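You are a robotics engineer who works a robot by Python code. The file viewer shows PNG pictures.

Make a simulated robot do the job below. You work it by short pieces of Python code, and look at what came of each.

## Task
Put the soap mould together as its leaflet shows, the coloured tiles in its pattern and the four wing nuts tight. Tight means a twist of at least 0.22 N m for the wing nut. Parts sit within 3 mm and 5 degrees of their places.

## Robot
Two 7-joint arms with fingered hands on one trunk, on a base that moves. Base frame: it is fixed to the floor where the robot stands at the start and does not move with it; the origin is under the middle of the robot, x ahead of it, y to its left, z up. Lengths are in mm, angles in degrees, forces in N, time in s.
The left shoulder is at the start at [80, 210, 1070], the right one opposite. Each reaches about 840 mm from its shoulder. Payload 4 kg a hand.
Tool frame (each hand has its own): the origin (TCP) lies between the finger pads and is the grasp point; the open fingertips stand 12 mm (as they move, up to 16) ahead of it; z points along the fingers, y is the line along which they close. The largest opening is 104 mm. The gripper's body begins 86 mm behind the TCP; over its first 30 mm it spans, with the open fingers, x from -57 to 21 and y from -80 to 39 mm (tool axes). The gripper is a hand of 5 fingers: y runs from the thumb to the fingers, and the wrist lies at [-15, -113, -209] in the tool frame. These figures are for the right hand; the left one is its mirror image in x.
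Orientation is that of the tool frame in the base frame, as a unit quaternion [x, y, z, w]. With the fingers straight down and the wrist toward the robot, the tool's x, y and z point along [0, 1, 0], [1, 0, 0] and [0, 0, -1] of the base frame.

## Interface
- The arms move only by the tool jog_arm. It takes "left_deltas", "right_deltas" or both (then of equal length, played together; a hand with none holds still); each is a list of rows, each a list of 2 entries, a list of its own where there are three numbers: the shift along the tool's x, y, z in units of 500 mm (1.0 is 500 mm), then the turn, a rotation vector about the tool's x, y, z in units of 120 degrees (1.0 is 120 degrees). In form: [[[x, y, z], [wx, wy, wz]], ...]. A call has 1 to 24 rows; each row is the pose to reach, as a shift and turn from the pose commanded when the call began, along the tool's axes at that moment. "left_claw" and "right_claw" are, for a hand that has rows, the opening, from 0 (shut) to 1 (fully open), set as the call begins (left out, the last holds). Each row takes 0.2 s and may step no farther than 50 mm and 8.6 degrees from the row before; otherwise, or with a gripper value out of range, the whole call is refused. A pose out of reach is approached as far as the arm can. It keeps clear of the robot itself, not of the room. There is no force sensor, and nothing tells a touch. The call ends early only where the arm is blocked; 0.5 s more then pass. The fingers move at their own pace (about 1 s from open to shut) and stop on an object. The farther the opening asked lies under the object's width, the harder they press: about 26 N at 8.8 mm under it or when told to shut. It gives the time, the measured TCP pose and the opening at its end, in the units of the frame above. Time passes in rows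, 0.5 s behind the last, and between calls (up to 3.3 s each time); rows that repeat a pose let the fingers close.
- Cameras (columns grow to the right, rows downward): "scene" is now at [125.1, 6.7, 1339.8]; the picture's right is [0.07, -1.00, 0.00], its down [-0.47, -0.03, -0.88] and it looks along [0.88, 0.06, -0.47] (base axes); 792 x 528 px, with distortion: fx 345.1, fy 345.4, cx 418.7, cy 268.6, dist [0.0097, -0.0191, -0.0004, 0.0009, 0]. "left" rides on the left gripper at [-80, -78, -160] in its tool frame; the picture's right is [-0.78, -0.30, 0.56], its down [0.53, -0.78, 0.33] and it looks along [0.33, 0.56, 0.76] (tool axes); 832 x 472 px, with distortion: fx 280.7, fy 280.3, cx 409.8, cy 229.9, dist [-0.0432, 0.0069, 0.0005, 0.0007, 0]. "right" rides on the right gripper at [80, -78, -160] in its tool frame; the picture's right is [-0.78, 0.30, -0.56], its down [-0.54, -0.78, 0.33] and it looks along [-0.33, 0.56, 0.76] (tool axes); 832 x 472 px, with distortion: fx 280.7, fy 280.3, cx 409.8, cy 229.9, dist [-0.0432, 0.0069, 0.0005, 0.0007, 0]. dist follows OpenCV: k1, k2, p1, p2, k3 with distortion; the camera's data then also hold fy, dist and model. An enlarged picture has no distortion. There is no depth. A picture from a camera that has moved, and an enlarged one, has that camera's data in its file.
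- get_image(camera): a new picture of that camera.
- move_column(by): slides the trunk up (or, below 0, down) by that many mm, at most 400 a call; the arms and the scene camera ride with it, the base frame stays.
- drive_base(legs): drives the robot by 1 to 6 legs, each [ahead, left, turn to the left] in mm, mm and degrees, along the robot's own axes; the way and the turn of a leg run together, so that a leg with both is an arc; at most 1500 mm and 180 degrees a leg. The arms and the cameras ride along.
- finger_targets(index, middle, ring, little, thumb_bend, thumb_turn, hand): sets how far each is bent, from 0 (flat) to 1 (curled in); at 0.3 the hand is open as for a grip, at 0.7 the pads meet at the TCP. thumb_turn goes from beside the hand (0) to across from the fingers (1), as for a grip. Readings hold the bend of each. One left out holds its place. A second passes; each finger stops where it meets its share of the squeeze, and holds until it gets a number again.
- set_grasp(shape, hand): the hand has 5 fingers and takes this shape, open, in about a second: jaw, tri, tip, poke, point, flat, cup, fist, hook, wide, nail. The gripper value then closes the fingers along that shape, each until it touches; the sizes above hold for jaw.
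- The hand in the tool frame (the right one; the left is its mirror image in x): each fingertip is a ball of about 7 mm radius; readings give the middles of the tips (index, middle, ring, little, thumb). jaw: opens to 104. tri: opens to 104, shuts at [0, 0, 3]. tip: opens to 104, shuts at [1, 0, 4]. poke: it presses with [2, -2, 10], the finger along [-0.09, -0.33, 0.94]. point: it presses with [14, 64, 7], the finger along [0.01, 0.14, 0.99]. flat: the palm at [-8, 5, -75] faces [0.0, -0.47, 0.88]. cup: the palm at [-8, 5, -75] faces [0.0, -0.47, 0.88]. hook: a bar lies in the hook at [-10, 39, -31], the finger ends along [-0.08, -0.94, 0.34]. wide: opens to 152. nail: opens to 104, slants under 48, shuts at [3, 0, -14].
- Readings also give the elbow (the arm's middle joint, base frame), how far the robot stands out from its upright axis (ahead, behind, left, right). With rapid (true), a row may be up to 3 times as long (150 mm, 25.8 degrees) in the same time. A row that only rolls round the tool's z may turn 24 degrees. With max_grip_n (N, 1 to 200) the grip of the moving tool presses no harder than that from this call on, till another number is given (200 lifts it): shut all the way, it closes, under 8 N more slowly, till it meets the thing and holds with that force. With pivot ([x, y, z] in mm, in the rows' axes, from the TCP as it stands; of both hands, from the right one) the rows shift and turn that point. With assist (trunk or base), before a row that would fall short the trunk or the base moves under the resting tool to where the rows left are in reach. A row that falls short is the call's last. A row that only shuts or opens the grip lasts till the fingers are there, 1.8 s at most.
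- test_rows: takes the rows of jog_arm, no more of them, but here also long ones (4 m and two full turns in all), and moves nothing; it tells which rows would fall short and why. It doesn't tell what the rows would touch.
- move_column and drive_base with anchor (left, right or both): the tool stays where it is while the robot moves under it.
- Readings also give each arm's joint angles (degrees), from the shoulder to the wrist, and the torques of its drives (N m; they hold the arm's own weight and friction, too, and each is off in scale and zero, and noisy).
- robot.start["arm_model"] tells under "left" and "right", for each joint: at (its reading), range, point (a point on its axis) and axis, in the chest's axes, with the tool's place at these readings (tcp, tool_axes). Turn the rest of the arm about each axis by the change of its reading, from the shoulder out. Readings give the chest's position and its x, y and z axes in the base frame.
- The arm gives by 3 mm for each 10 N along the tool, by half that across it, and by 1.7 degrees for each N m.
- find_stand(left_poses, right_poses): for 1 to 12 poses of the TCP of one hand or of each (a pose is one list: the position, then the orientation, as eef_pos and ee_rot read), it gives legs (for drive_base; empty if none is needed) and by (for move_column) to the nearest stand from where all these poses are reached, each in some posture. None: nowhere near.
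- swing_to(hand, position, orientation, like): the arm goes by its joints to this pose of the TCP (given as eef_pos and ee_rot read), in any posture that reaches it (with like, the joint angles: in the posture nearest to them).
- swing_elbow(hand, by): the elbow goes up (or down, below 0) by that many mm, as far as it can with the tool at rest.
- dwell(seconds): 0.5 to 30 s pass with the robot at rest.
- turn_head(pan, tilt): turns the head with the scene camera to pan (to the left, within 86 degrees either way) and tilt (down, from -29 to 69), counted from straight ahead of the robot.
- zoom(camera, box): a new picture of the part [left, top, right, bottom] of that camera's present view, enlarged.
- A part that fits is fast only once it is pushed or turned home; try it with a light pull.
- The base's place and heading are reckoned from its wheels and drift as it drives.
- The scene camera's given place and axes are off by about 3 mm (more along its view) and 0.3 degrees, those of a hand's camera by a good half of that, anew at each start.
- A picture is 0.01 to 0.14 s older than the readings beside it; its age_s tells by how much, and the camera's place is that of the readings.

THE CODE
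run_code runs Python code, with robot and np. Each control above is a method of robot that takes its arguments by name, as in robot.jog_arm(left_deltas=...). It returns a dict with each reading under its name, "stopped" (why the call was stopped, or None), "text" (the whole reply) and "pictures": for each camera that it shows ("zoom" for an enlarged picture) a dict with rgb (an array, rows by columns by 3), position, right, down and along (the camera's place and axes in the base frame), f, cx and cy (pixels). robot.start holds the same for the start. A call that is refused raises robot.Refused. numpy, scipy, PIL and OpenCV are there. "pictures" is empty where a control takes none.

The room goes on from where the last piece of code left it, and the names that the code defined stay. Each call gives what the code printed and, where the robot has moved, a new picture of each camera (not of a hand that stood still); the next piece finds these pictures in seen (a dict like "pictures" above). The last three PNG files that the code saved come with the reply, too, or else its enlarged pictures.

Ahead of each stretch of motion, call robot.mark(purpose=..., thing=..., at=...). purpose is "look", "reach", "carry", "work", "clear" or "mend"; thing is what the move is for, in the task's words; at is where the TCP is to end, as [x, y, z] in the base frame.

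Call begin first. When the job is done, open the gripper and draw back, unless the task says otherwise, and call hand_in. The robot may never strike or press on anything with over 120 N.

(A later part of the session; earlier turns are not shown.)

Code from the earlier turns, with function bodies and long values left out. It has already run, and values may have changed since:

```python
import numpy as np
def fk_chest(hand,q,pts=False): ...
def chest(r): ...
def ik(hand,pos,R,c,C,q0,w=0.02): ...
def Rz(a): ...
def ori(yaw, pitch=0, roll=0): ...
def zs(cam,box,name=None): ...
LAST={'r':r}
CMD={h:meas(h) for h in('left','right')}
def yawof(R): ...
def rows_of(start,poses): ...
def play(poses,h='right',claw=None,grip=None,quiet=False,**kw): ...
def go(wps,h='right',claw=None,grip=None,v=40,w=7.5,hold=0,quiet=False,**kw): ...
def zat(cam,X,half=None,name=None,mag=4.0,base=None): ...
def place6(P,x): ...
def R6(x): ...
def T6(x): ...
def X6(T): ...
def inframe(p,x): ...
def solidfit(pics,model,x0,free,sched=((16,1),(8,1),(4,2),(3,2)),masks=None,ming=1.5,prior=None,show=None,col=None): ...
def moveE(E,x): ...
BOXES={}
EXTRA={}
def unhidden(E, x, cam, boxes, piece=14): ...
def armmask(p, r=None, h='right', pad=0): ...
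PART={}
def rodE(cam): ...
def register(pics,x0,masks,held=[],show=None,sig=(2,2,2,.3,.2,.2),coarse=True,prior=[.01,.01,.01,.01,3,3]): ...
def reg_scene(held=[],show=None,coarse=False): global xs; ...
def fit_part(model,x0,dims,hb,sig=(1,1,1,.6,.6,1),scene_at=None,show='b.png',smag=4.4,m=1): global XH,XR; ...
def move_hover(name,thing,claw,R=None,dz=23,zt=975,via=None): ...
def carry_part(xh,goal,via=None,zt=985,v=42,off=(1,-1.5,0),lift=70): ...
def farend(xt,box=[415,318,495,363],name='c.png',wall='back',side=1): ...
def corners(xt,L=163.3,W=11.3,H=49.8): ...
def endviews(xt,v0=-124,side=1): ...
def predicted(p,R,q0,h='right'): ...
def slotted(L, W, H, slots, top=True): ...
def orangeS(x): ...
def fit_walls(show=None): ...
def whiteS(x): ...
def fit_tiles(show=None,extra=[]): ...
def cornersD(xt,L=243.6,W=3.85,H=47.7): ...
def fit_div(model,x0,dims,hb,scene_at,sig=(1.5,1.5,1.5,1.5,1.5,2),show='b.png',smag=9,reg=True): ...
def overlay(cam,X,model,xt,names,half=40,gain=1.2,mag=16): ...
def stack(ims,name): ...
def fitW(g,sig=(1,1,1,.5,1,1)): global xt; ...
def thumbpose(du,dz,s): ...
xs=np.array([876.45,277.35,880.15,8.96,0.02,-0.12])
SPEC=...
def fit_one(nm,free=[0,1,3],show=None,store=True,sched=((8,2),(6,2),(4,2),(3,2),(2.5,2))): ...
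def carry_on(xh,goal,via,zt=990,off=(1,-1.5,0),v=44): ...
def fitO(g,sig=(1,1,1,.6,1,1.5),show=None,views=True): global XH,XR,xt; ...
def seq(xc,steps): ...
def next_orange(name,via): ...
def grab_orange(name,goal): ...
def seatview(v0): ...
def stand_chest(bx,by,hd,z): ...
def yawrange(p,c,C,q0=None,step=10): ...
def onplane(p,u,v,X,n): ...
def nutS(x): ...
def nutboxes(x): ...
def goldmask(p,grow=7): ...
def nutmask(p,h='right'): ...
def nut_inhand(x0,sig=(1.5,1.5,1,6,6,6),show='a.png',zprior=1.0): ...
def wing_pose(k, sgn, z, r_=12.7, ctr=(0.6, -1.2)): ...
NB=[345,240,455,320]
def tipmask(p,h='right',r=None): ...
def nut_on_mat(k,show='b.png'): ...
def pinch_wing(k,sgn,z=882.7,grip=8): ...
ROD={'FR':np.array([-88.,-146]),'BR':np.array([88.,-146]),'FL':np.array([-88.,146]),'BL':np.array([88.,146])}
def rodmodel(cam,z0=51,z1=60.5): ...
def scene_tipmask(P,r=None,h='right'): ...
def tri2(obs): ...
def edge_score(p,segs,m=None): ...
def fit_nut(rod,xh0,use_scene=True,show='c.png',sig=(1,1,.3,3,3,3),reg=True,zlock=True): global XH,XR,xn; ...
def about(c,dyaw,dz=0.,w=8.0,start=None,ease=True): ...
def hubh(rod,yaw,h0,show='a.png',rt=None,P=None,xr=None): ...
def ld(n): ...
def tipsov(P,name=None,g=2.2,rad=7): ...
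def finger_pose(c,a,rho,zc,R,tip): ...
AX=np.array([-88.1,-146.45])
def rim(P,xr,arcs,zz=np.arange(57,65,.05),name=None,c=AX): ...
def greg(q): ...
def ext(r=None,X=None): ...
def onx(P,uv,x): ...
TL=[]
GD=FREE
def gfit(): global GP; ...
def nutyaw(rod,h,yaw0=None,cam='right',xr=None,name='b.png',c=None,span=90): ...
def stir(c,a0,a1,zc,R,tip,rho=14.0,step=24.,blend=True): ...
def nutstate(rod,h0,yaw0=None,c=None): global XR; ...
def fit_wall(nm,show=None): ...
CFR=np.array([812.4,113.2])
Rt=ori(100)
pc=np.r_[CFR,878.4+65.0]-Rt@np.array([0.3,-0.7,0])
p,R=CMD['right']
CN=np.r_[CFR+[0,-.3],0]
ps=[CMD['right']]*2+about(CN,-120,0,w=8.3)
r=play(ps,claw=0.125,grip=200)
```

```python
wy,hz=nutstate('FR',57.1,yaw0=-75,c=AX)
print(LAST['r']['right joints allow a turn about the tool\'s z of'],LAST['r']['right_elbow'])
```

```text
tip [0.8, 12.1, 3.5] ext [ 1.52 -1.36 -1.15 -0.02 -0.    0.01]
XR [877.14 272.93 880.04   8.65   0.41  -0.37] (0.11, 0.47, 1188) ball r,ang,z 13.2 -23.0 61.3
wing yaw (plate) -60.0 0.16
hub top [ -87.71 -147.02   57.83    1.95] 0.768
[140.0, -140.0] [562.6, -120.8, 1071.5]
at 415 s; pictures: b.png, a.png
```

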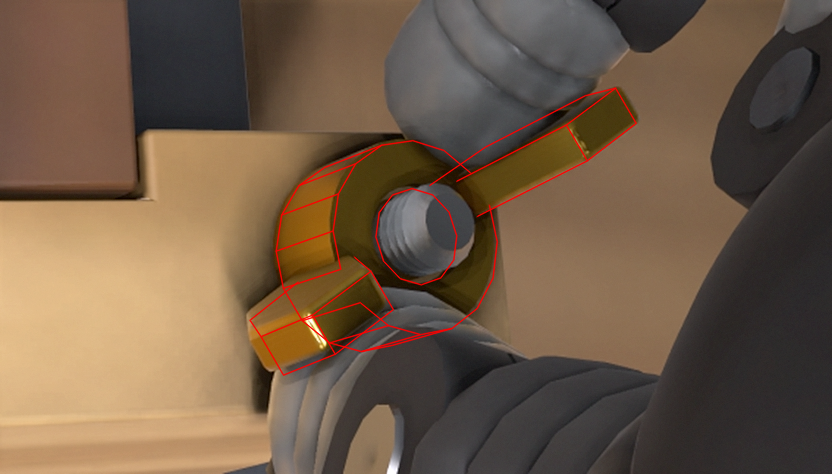

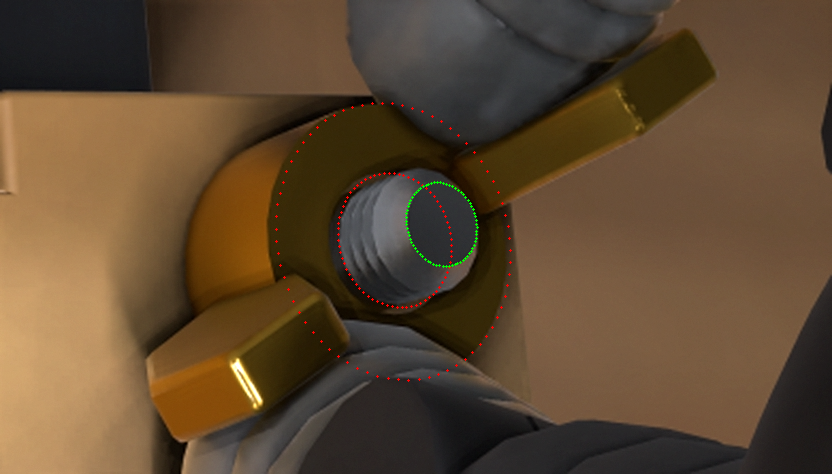

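```python
def roll(d,c=None,w=8.3,shift=(0,0,0),**kw):
    c=CN if c is None else c; ps=about(c,d,0,w=w); n=len(ps); ps=[(p+np.array(shift)*min(1,(i+1)/min(n,4)),R) for i,(p,R) in enumerate(ps)]
    t=robot.test_rows(right_deltas=rows_of(CMD['right'],ps[:24]))['text']
    if not t.startswith('every'): print(t); raise RuntimeError('reach')
    r=play(ps,**kw); TL.append(r); print(r['right_fingertips'][0],r['right_fingertips'][4],ext(X=np.r_[c[:2],940])); return r
robot.mark(purpose='work',thing='first wing nut',at=pc.round(1).tolist())
r=roll(-60)
wy,hz=nutstate('FR',57.0,yaw0=-120,c=AX)
```

```text
right t=417.4 cam-tcp [811.58 112.02 943.24] yaw -79.8 errcam [-0.65  0.16 -0.16] errmeas [-0.03  2.04 -0.5 ] rot [-0.3  -0.03  0.21] grip 14.5 q [-50, 39, 64, 72, -68, -109, 115] tq [0.68, 10.47, -2.42, 4.58, -1.17, -0.47, 0.14] 
[0.8, 12.1, 3.5] [-2.3, -13.3, 2.8] (array([ 0.84, -0.6 ,  0.43, -0.2 , -0.3 , -0.1 ,  0.1 ]), array([ 0.7 , -1.48, -1.  , -0.02,  0.  , -0.09]))
tip [0.8, 12.1, 3.5] ext [ 0.69 -1.51 -0.96 -0.02 -0.   -0.1 ]
XR [876.17 271.5  879.52   8.51   0.55  -0.14] (0.05, 0.4, 972) ball r,ang,z 13.4 -82.0 62.0
wing yaw (plate) -121.0 0.16
hub top [ -89.05 -146.7    57.02    2.09] 0.775
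at 417 s; pictures: scene, right, b.png, a.png
```

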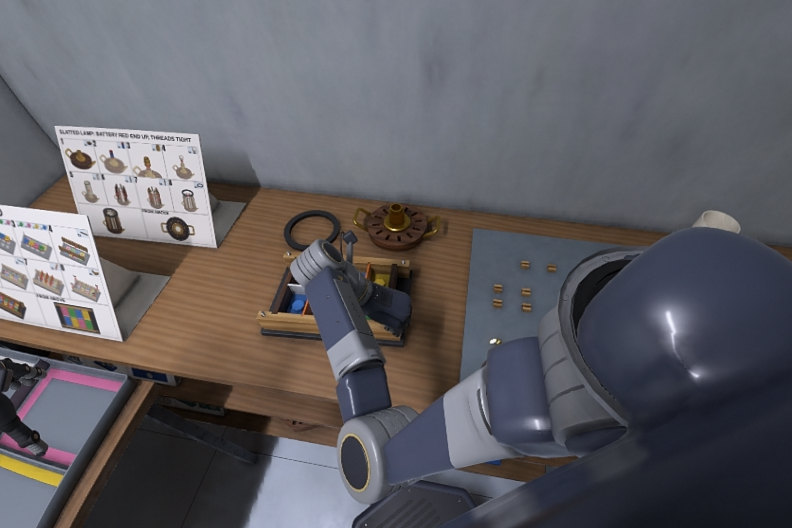

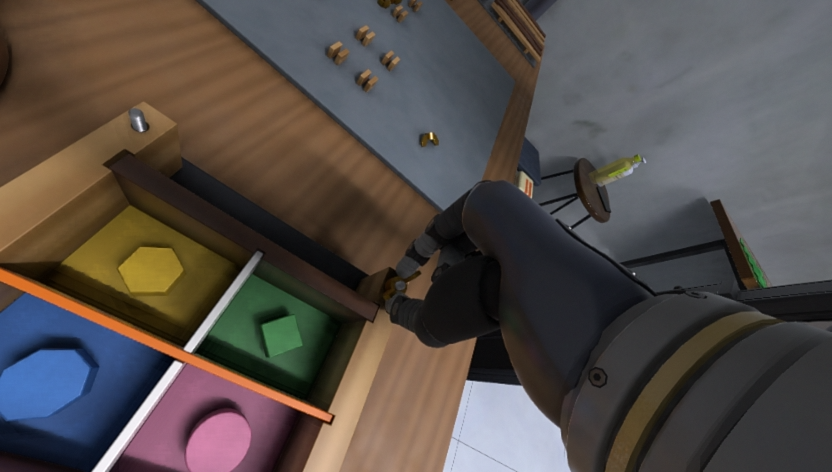

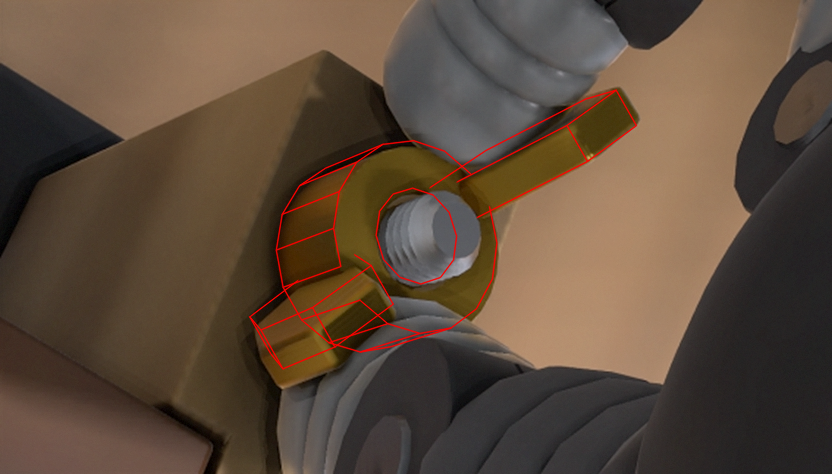

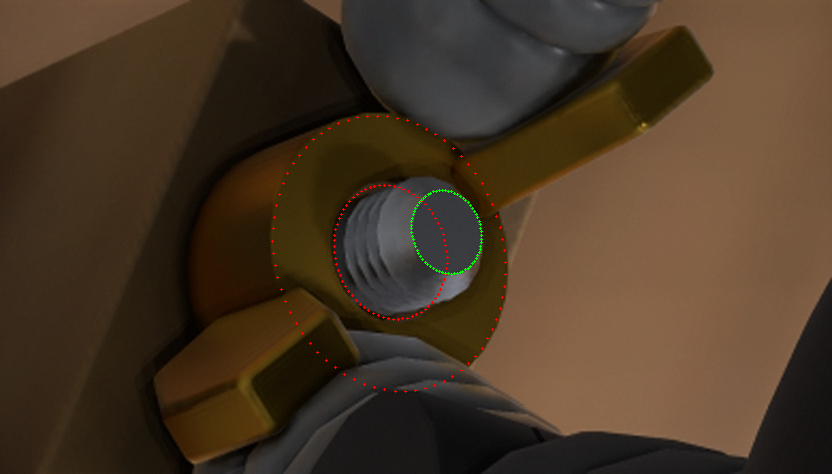

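```python
r=roll(-15,w=5.1)
wy,hz=nutstate('FR',57.0,yaw0=-130,c=AX)
```

```text
right t=418.6 cam-tcp [812.22 114.   942.67] yaw -94.8 errcam [ 0.26  2.07 -0.73] errmeas [ 0.14  0.56 -1.2 ] rot [-0.12 -0.11  0.16] grip 14.1 q [-48, 49, 77, 67, -78, -106, 124] tq [0.09, 11.01, -2.44, 4.14, -0.97, -0.98, 0.03] 
[1.0, 10.5, 3.2] [-1.1, -14.6, 2.9] (array([ 0.25, -1.32,  1.03,  0.19, -0.15, -0.49, -0.01]), array([-1.21, -2.68, -1.05,  0.02,  0.01, -0.02]))
tip [1.0, 10.5, 3.2] ext [-1.21 -2.71 -1.07  0.02  0.01 -0.01]
XR [877.98 273.71 878.71   8.38   0.56  -0.31] (0.04, 0.44, 855) ball r,ang,z 11.9 -96.0 62.8
wing yaw (plate) -136.0 0.11
hub top [ -89.29 -146.75   57.02    1.85] 0.754
at 419 s; pictures: scene, right, b.png, a.png
```

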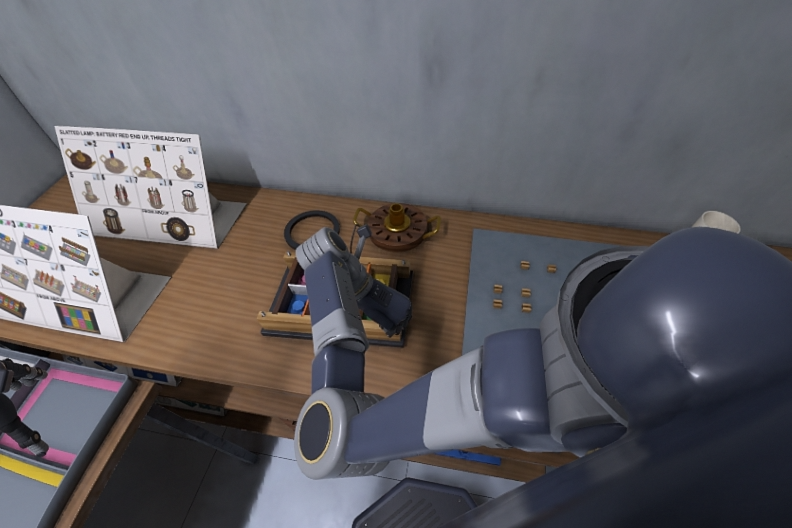

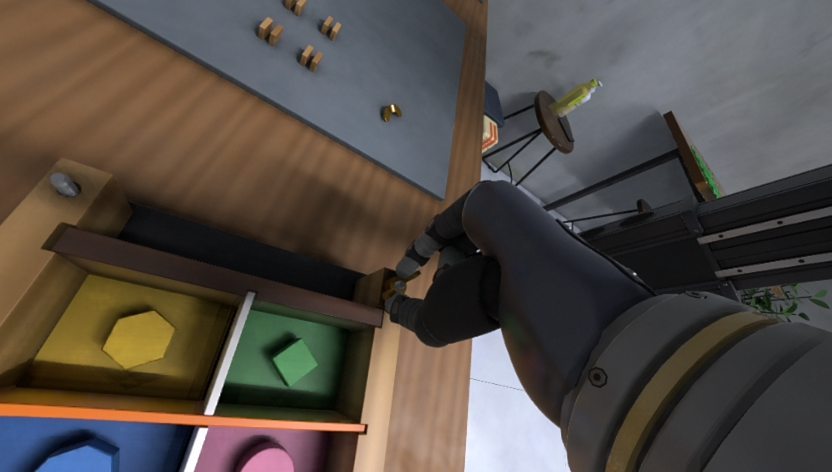

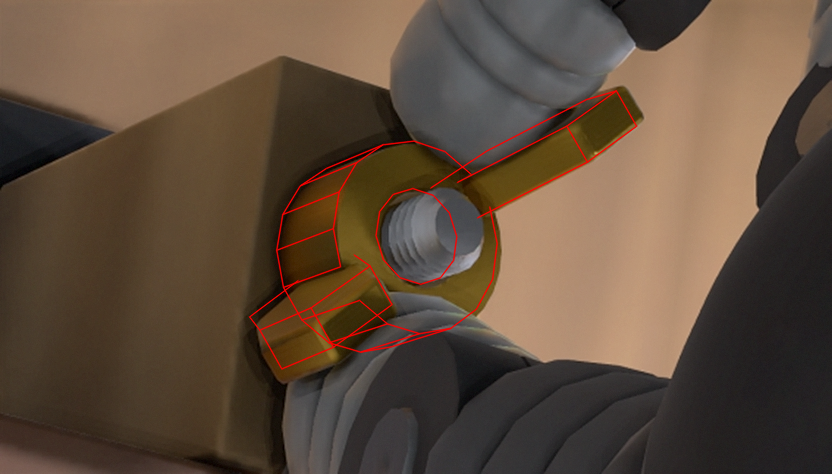

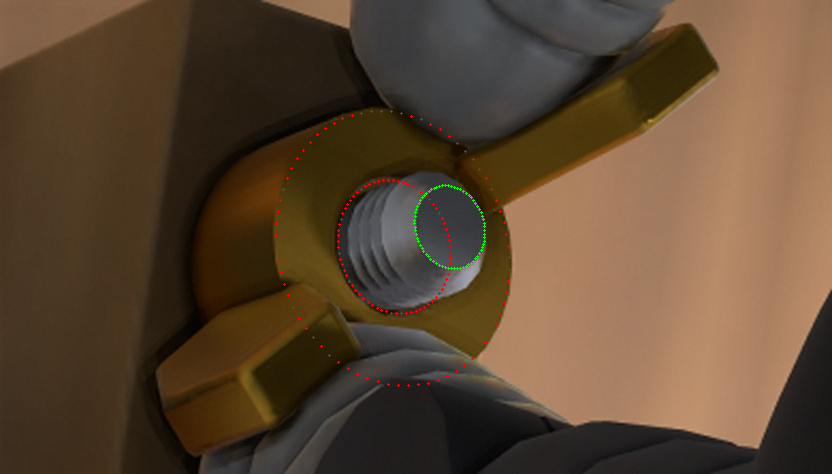

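```python
print(LAST['r']['right joints allow a turn about the tool\'s z of'],LAST['r']['right_elbow'])
ps=about(CN,-75,0,w=5); print(len(ps),robot.test_rows(right_deltas=rows_of(CMD['right'],ps))['text'])
c,C=chest(LAST['r']); q=np.array(LAST['r']['right_joint angles'])
for p,R in ps[1::2]:
    q,e=ik('right',p,R,c,C,q,w=.1); _,_,Pj,_=fk_chest('right',q,True); print(round(yawof(R)),q.round(),round(e,1),(Pj@C.T+c)[[3,5]].round().tolist())
```

```text
[60.0, -220.0] [540.5, 73.6, 1171.1]
16 right hand would fall short: row 15, 16 (row 15: joint 7 at its end (1 is at the shoulder); short by 2.0 mm and 3.0 degrees; another posture of the arm reaches the last pose; with assist the robot looks for a place from which the rows are in reach)
right fingertips at the last pose, as now bent (base frame): [[800.0, 111.0, 940.0], [812.0, 122.0, 999.0], [811.0, 139.0, 1005.0], [811.0, 151.0, 1011.0], [825.0, 117.0, 940.0]]
-102 [ -44.   51.   78.   64.  -78. -108.  131.] 0.0 [[556.0, 87.0, 1180.0], [822.0, 226.0, 1153.0]]
-112 [ -40.   53.   80.   62.  -77. -109.  138.] 0.0 [[571.0, 97.0, 1189.0], [841.0, 223.0, 1153.0]]
-122 [ -37.   55.   82.   60.  -76. -111.  146.] 0.0 [[585.0, 104.0, 1198.0], [860.0, 216.0, 1153.0]]
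-132 [ -34.   57.   85.   59.  -75. -111.  154.] 0.0 [[597.0, 109.0, 1206.0], [877.0, 206.0, 1153.0]]
-142 [ -32.   59.   87.   59.  -73. -112.  161.] 0.0 [[609.0, 113.0, 1213.0], [892.0, 194.0, 1153.0]]
-152 [ -30.   60.   90.   60.  -71. -112.  168.] 0.0 [[619.0, 116.0, 1220.0], [905.0, 178.0, 1153.0]]
-162 [ -26.   71.  109.   62.  -86. -101.  171.] 3.3 [[641.0, 139.0, 1277.0], [914.0, 158.0, 1154.0]]
-170 [-24.  76. 117.  67. -90. -96. 171.] 16.0 [[655.0, 143.0, 1304.0], [917.0, 132.0, 1156.0]]
at 419 s; pictures: scene
```

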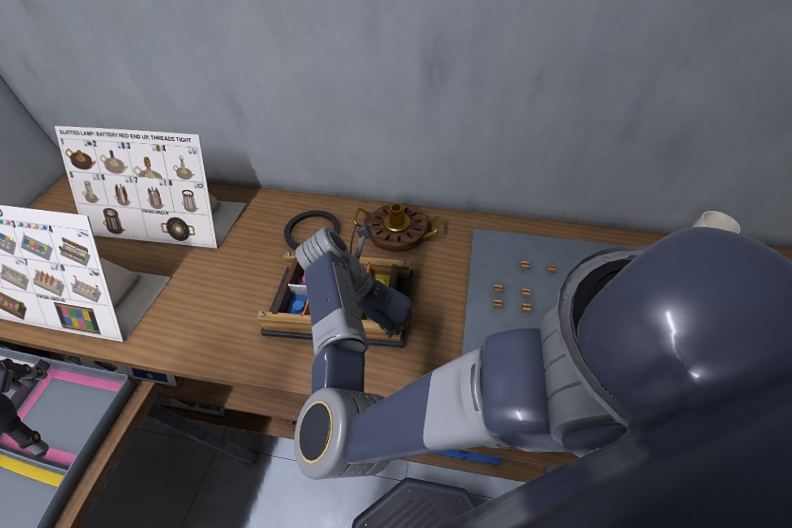

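```python
r=roll(-30,w=7.6,shift=(0,-.6,0))
wy,hz=nutstate('FR',56.9,yaw0=-160,c=AX)
```

```text
right t=420.1 cam-tcp [810.16 113.3  943.21] yaw -125.2 errcam [-1.39  1.61 -0.19] errmeas [ 0.46  0.51 -0.8 ] rot [-0.11 -0.06 -0.16] grip 13.2 q [-37, 62, 93, 61, -86, -105, 147] tq [0.73, 12.77, -3.04, 2.52, -0.85, -0.91, 0.16] 
[1.3, 12.1, 2.9] [-3.2, -14.5, 2.6] (array([ 0.89, -1.29,  0.66,  0.04, -0.24, -0.2 ,  0.12]), array([-0.53, -2.04, -1.79, -0.01,  0.02, -0.11]))
tip [1.3, 12.1, 2.9] ext [-0.59 -2.1  -1.73 -0.01  0.02 -0.11]
XR [875.63 273.29 876.69   8.27  -0.07   0.4 ] (0.03, 0.38, 490) ball r,ang,z 14.3 -122.0 62.8
wing yaw (plate) -160.0 0.26
hub top [ -88.95 -146.58   56.87    2.09] 0.804
at 420 s; pictures: scene, right, b.png, a.png
```

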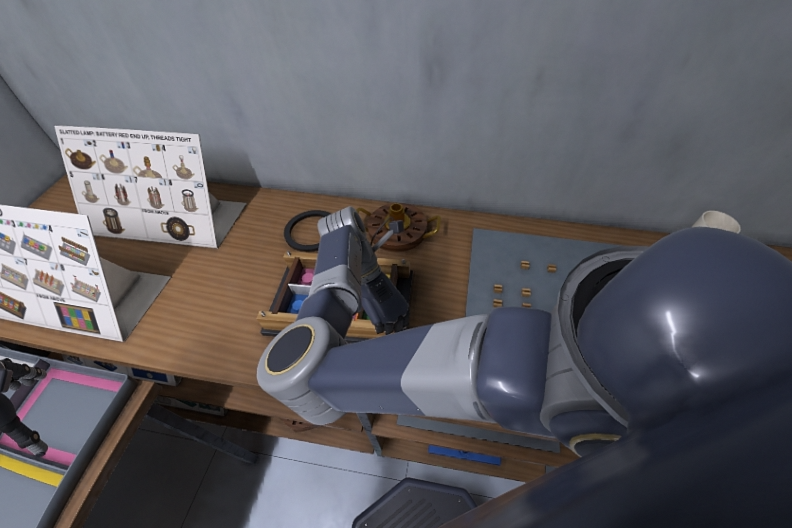

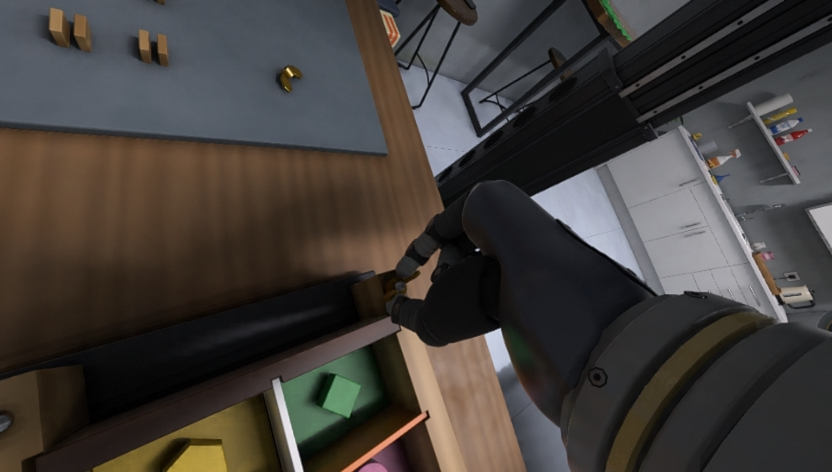

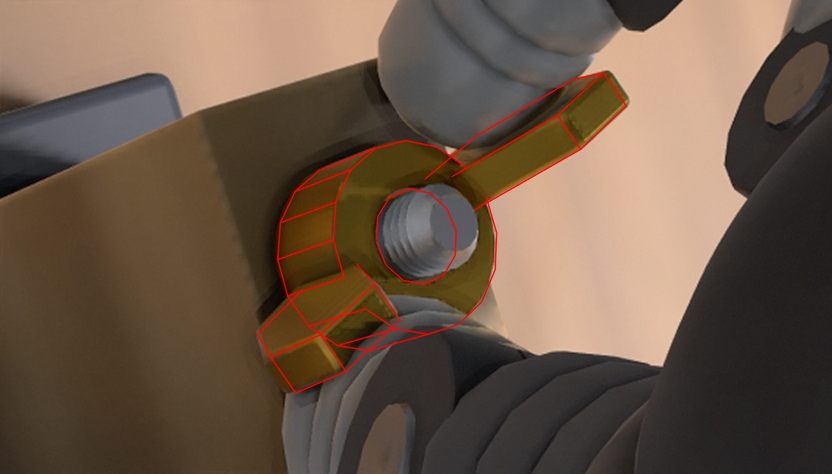

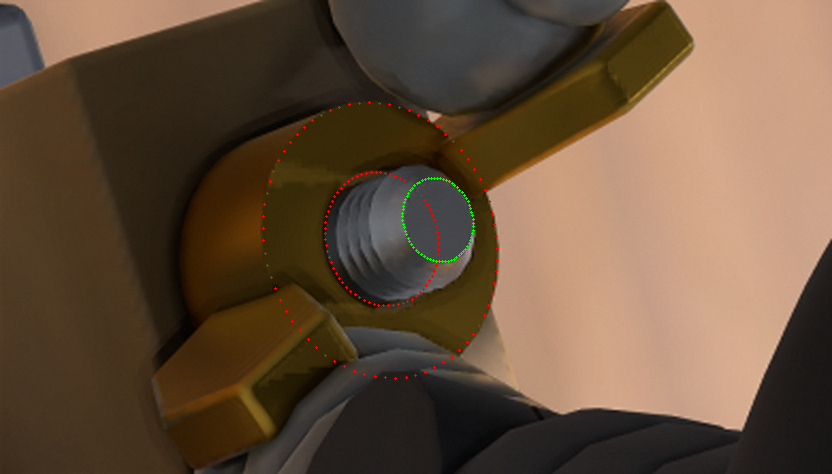

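```python
Rn=Rz(-20)@CMD['right'][1]
r=roll(-20,w=5.1,shift=1.3*Rn[:,0]-.5*Rn[:,1])
wy,hz=nutstate('FR',56.9,yaw0=-170,c=AX)
```

```text
right t=421.5 cam-tcp [811.44 113.42 944.3 ] yaw -144.7 errcam [-0.89  2.15  0.9 ] errmeas [ 0.27  1.32 -1.  ] rot [0.03 0.2  0.35] grip 11.5 q [-31, 66, 100, 60, -85, -105, 161] tq [0.55, 13.26, -3.33, 2.77, -0.92, -0.66, 0.23] 
[0.5, 12.3, 4.2] [-3.6, -13.7, 3.3] (array([ 0.71, -1.32,  0.29,  0.97, -0.48,  0.15,  0.19]), array([ 0.67, -2.62, -1.43,  0.02, -0.  , -0.14]))
tip [0.5, 12.3, 4.2] ext [ 0.6  -2.66 -1.42  0.02 -0.   -0.17]
XR [876.14 273.82 878.77   8.55   0.24   0.29] (0.04, 0.39, 415) ball r,ang,z 13.6 -143.0 61.5
wing yaw (plate) -176.0 0.18
hub top [ -89.19 -146.     56.78    2.11] 0.822
at 421 s; pictures: scene, right, b.png, a.png
```

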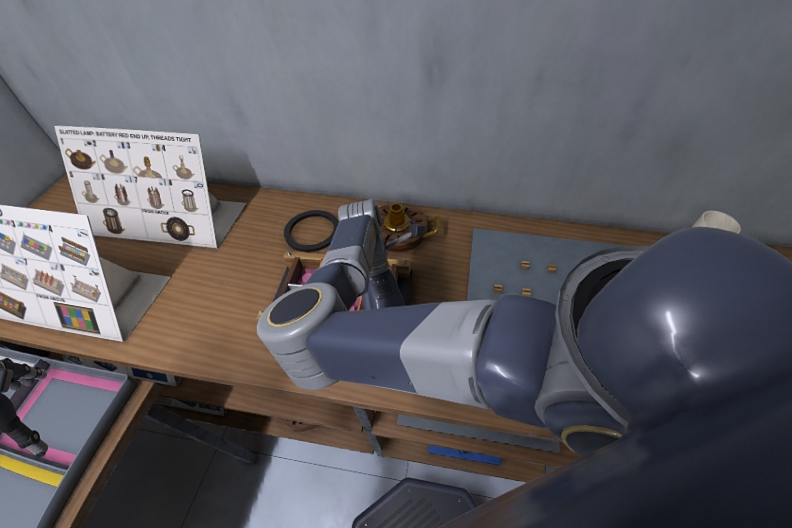

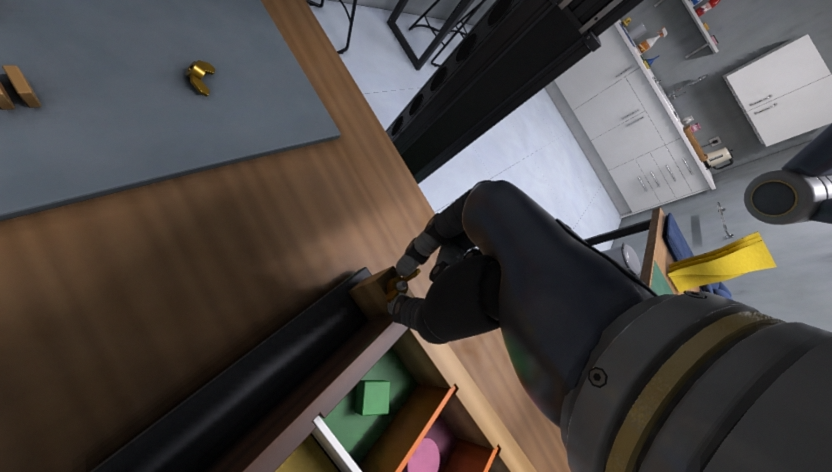

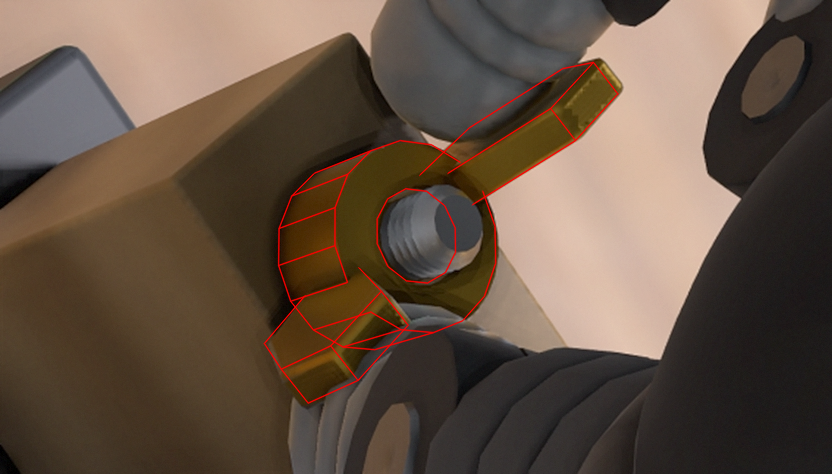

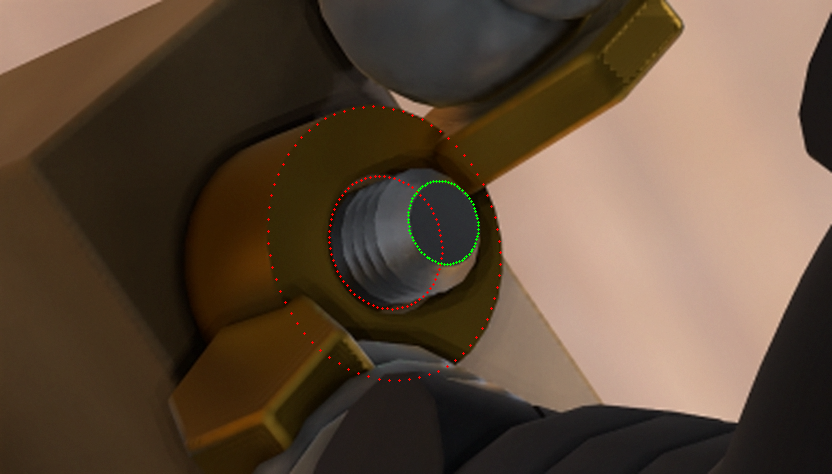

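```python
p,R=CMD['right']; y0=yawof(R); print(y0)
pz=np.r_[812.3,112.4,943.4]
robot.mark(purpose='work',thing='first wing nut',at=pz.round(1).tolist())
ys=np.r_[y0+6,y0+12,np.linspace(y0+26,50,10),58]
ps=[(p+(pz+[0,0,2]-p)*min(1,(i+1)/3),ori(y)) for i,y in enumerate(ys)]; ps[-1]=(pz+[0,0,1],ps[-1][1])
print(robot.test_rows(right_deltas=rows_of(CMD['right'],ps[:11]))['text'])
r=play(ps,claw=0.40); TL.append(r); print(r['right_fingertips'],ext())
GD.append((np.array(r['right_joint angles']),np.array(r['right_joint torques'])))
wy,hz=nutstate('FR',56.9,yaw0=0,c=AX)
```

```text
-144.99999999999997
every row is in reach
right fingertips at the last pose, as now bent (base frame): [[822.0, 121.0, 941.0], [814.0, 104.0, 994.0], [819.0, 88.0, 1001.0], [824.0, 78.0, 1008.0], [802.0, 102.0, 942.0]]
right t=424.5 cam-tcp [812.56 114.7  943.93] yaw 58.4 errcam [ 0.26  2.3  -0.47] errmeas [-1.1  1.2  0. ] rot [ 0.05 -0.06  0.43] grip 40.7 q [-90, 24, 118, 109, 4, -69, -44] tq [0.13, 3.06, -2.0, 5.99, 0.45, 0.41, -0.01] 
[[0.1, 28.6, 3.5], [-9.0, -3.2, -48.0], [-24.6, -6.4, -54.6], [-36.0, -8.0, -61.8], [1.0, -27.7, 3.0]] (array([ 0.29, -0.17,  0.01, -0.27,  0.06, -0.1 , -0.05]), array([ 0.03,  0.06, -0.58,  0.01,  0.02,  0.07]))
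tip [0.1, 28.6, 3.5] ext [ 0.07  0.11 -0.55  0.01  0.02  0.07]
XR [877.97 273.91 878.11   8.62   0.24  -0.  ] (0.22, 0.35, 555) ball r,ang,z 27.6 50.0 62.9
wing yaw (plate) 4.0 0.45
hub top [ -87.04 -146.34   56.88    2.19] 0.821
at 424 s; pictures: scene, right, b.png, a.png
```

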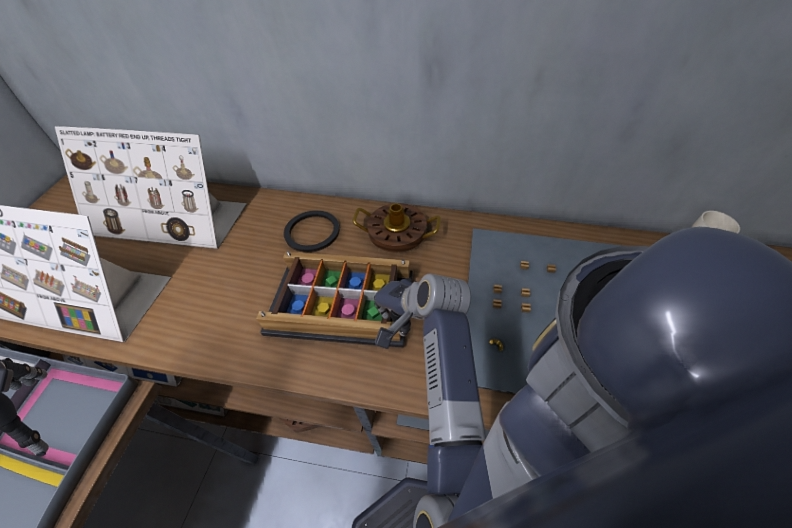

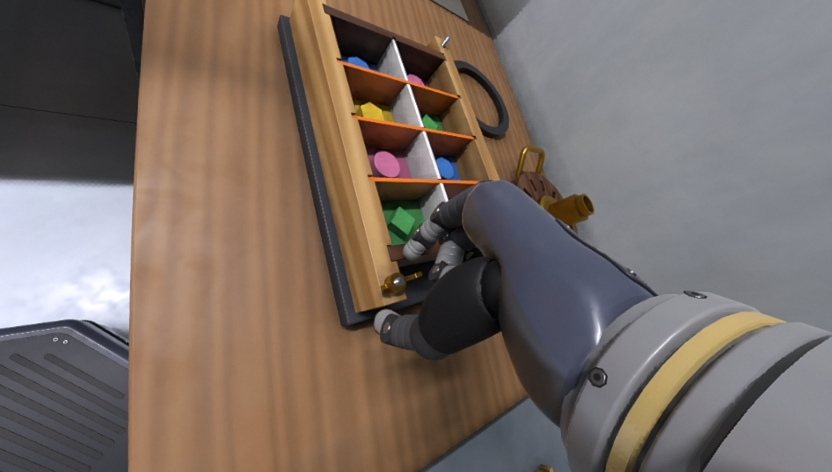

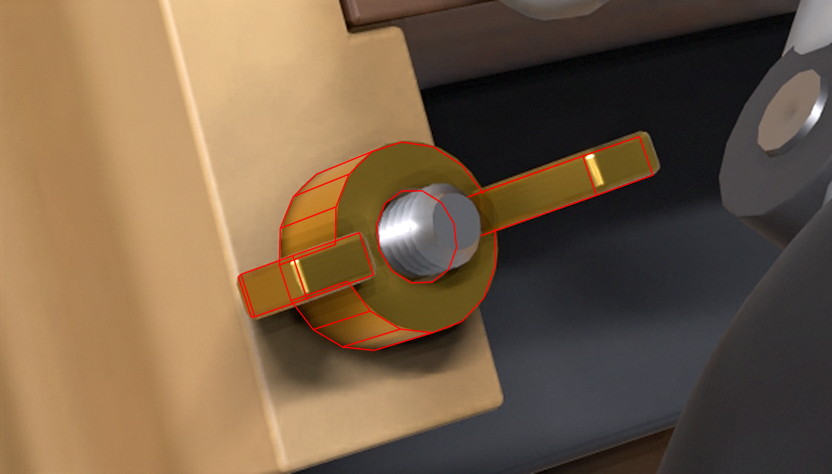

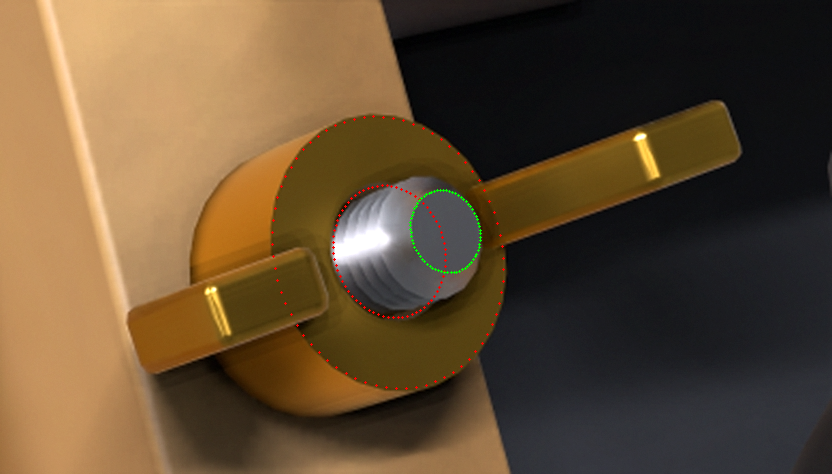

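```python
def twist(c,z,y0,y1,claw=None,hold=2,sx=1.3,w=7.6):
    n=int(np.ceil(abs(y1-y0)/w)); ys=np.r_[[y0]*hold,np.linspace(y0,y1,n+1)[1:]]; ps=[]
    for y in ys:
        R=ori(y); s=np.clip(1-(y-y1)/20,0,1); ps.append((np.r_[c[:2],z]+R@np.array([sx*s,0.6,0]),R))
    t=robot.test_rows(right_deltas=rows_of(CMD['right'],ps[:24]))['text']
    if not t.startswith('every'): print(t); raise RuntimeError('reach')
    r=play(ps,claw=claw); TL.append(r); d,wr=ext(X=np.r_[c[:2],940]); R=CMD['right'][1]
    print(r['right_fingertips'][0],r['right_fingertips'][4],'dq',d,'wrench',wr,'F tool',(R.T@wr[:3]).round(1)); return r
CN=np.array([812.3,112.0,0])
r=twist(CN,943.2,58,13,claw=0.125)
wy,hz=nutstate('FR',56.8,yaw0=-15,c=AX)
```

```text
right t=426.7 cam-tcp [812.66 116.55 943.61] yaw 13.1 errcam [0.07 3.15 0.41] errmeas [-0.49  2.7  -0.4 ] rot [0.08 0.   0.07] grip 13.5 q [-81, 56, 120, 106, -44, -40, -5] tq [0.56, 8.12, -2.59, 4.81, -0.57, 0.44, 0.07] 
[1.1, 11.4, 3.5] [-3.3, -11.7, 2.0] dq [ 0.71 -0.23  1.5   0.09 -0.49 -0.3   0.03] wrench [-0.26 -2.19 -2.08 -0.01 -0.01 -0.17] F tool [-2.1 -0.7  2.1]
tip [1.1, 11.4, 3.5] ext [-0.17 -2.13 -2.07 -0.01 -0.01 -0.15]
XR [878.86 272.74 879.52   8.53   0.39  -0.4 ] (0.17, 0.38, 868) ball r,ang,z 11.9 21.0 62.1
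wing yaw (plate) -18.0 0.14
hub top [ -87.26 -147.06   56.8     1.98] 0.769
at 427 s; pictures: scene, right, b.png, a.png
```

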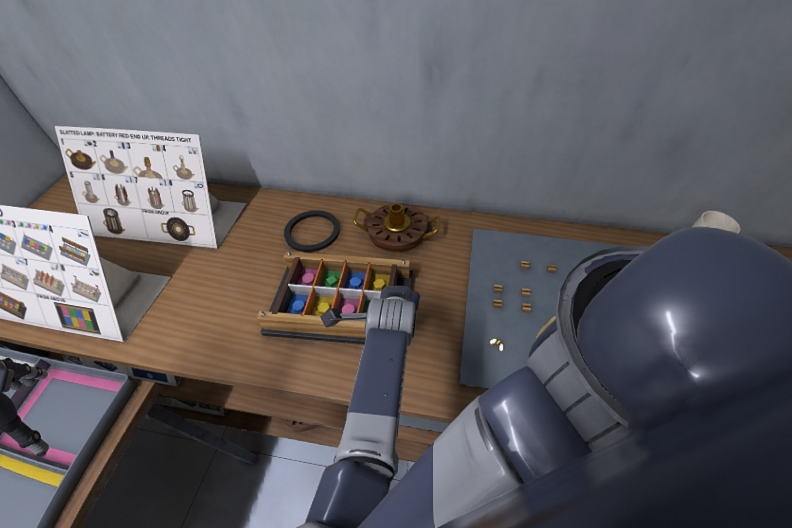

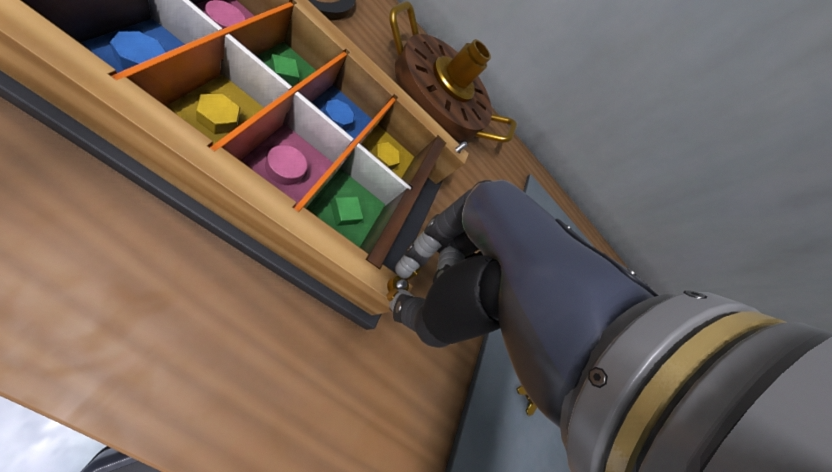

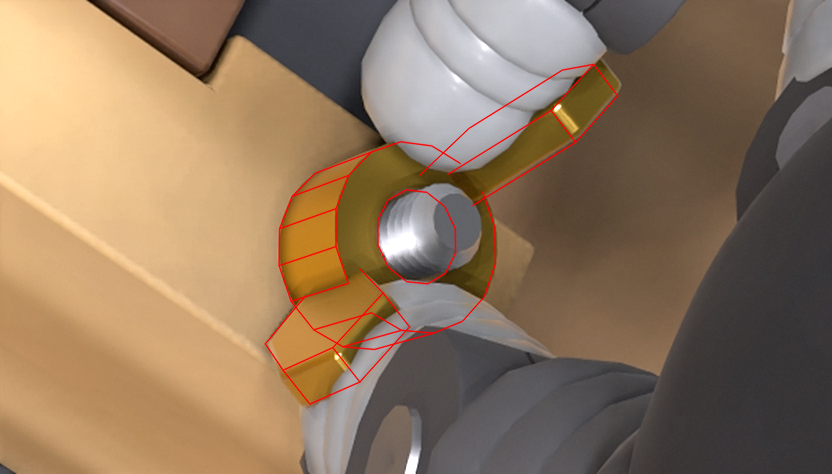

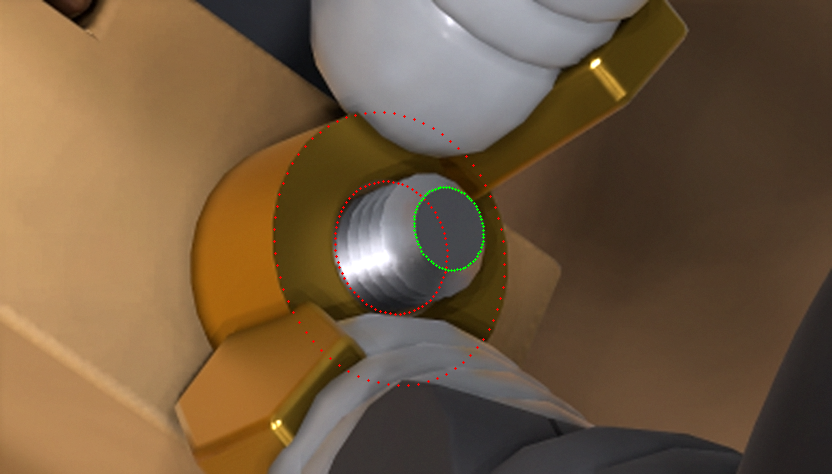

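```python
for i in range(4):
    g=robot.get_image(camera='right'); print([k for k in g.keys()],g.get('right_joint torques'),g.get('time'))
g=robot.test_rows(right_deltas=[[[0,0,0],[0,0,0]]]); print(g.keys(),g.get('right_joint torques'))
```

```text
['stopped', 'text', 'taken', 'pictures'] None None
['stopped', 'text', 'taken', 'pictures'] None None
['stopped', 'text', 'taken', 'pictures'] None None
['stopped', 'text', 'taken', 'pictures'] None None
dict_keys(['stopped', 'text', 'every row is in reach', 'right fingertips at the last pose, as now bent (base frame)', 'pictures']) None
at 427 s; pictures: scene
```

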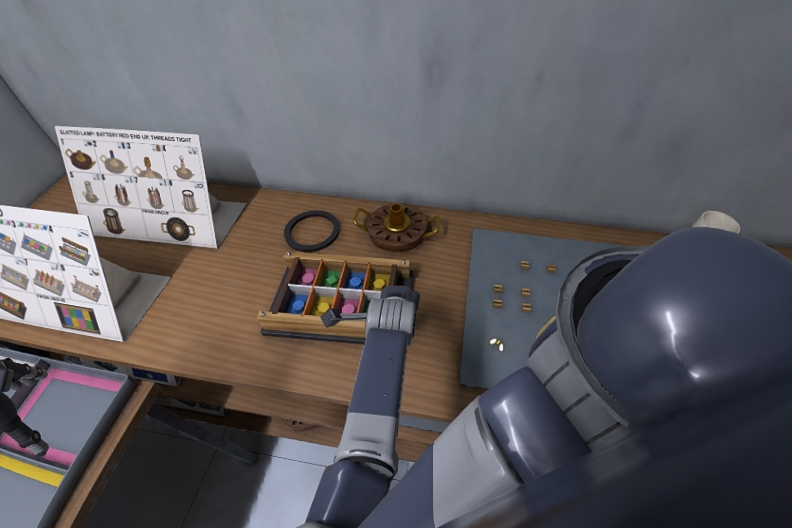

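```python
def twist(c,z,y0,y1,claw=None,hold=0,sx=(0,1.3),sy=0.6,w=7.6):
    n=int(np.ceil(abs(y1-y0)/w)); ys=np.r_[[y0]*hold,np.linspace(y0,y1,n+1)[1:]]; ps=[]
    for y in ys:
        R=ori(y); s=np.clip(1-(y-y1)/min(25,abs(y1-y0)),0,1); ps.append((np.r_[c[:2],z]+R@np.array([sx[0]+(sx[1]-sx[0])*s,sy,0]),R))
    t=robot.test_rows(right_deltas=rows_of(CMD['right'],ps[:24]))['text']
    if not t.startswith('every'): print(t); raise RuntimeError('reach')
    r=play(ps,claw=claw); TL.append(r); d,wr=ext(X=np.r_[c[:2],940]); R=CMD['right'][1]
    print(r['right_fingertips'][0],r['right_fingertips'][4],'dq',d,'wrench',wr,'F tool',(R.T@wr[:3]).round(1)); return r
r=twist(CN,943.2,13,-12,sx=(1.3,2.3),w=6.3)
wy,hz=nutstate('FR',56.8,yaw0=-35,c=AX)
```

```text
right t=428.0 cam-tcp [814.43 116.42 943.35] yaw -11.6 errcam [1.07 2.3  0.15] errmeas [ 0.43  1.78 -0.6 ] rot [ 0.34 -0.1   0.43] grip 13.4 q [-72, 70, 122, 99, -87, -31, 39] tq [0.52, 9.08, -3.2, 4.27, -0.74, -0.07, 0.13] 
[1.6, 10.7, 3.4] [-5.8, -13.9, 2.0] dq [ 0.67 -1.49  1.43  0.98 -0.35 -0.67  0.09] wrench [-0.28 -3.02 -1.71 -0.01 -0.01 -0.25] F tool [-3.   0.4  1.7]
tip [1.6, 10.7, 3.4] ext [-0.2  -2.99 -1.69 -0.01 -0.01 -0.22]
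XR [877.84 271.95 878.86   8.55   0.21  -0.32] (0.12, 0.4, 1194) ball r,ang,z 13.2 1.0 62.1
wing yaw (plate) -31.0 0.15
hub top [ -87.72 -147.28   56.8     2.18] 0.824
at 428 s; pictures: scene, right, b.png, a.png
```

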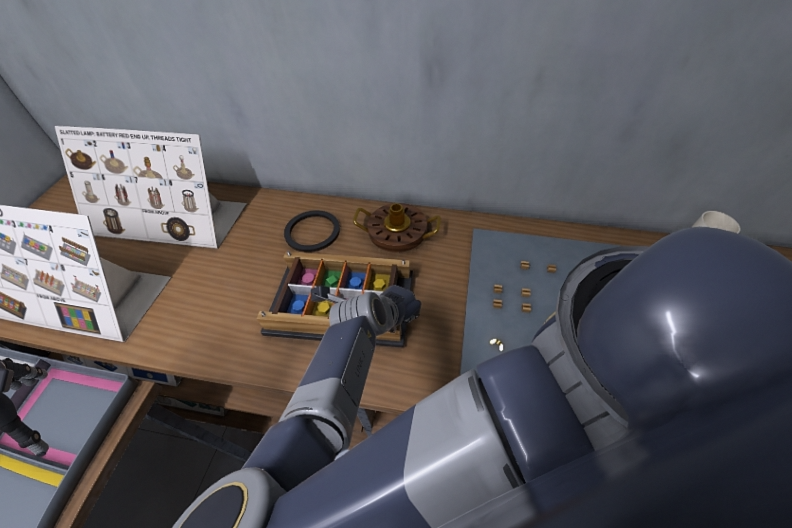

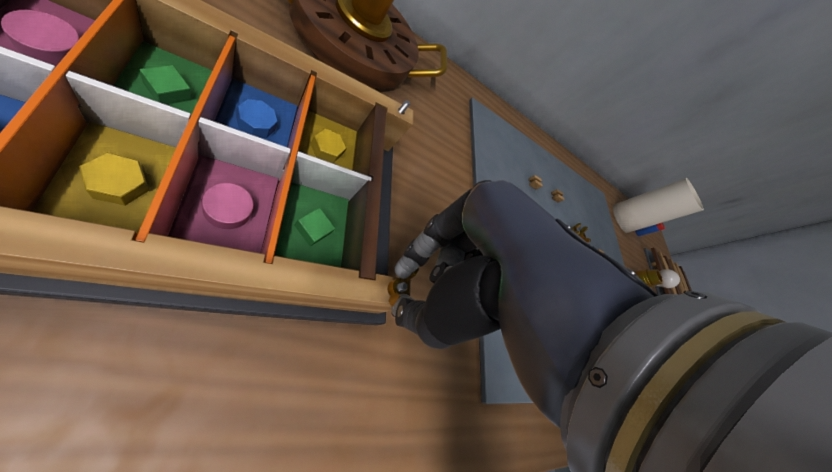

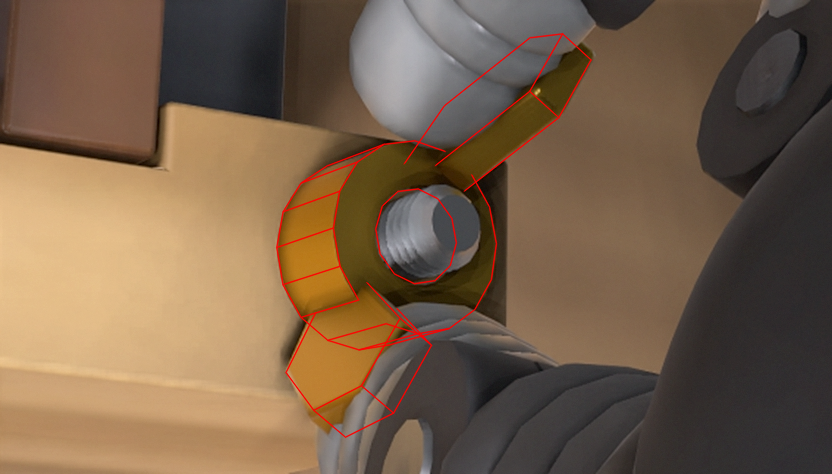

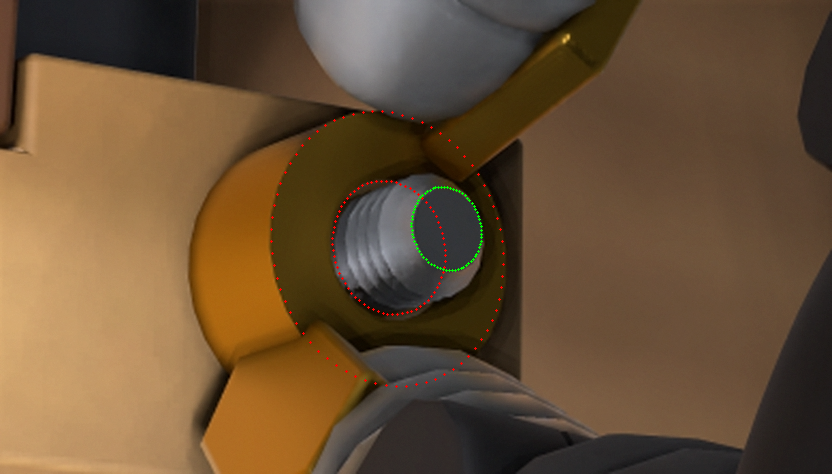

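```python
r=twist(CN,943.0,-12,-34,sx=(2.3,3.8),w=5.6)
wy,hz=nutstate('FR',56.8,yaw0=-48,c=AX)
print(r['right_bend'])
```

```text
right t=429.2 cam-tcp [815.02 116.16 943.45] yaw -33.3 errcam [0.09 1.34 0.45] errmeas [-0.82  0.89  0.  ] rot [-0.02 -0.32  0.68] grip 13.4 q [-70, 67, 115, 90, -104, -49, 73] tq [0.43, 10.23, -2.84, 4.21, -0.74, -0.68, 0.05] 
[1.6, 10.7, 3.4] [-7.8, -13.8, 1.6] dq [ 0.58 -0.87  1.89  1.1  -0.   -0.9   0.01] wrench [-1.45 -3.3  -1.45  0.03  0.01 -0.19] F tool [-3.5  0.6  1.4]
tip [1.6, 10.7, 3.4] ext [-1.38 -3.29 -1.47  0.03  0.01 -0.15]
XR [876.98 271.96 879.38   8.52   0.19  -0.37] (0.1, 0.44, 1278) ball r,ang,z 13.8 -18.0 61.7
wing yaw (plate) -45.0 0.11
hub top [ -87.99 -147.18   56.85    1.87] 0.826
[0.68, 0.94, 0.96, 0.97, 0.65, 1.0]
at 429 s; pictures: scene, right, b.png, a.png
```

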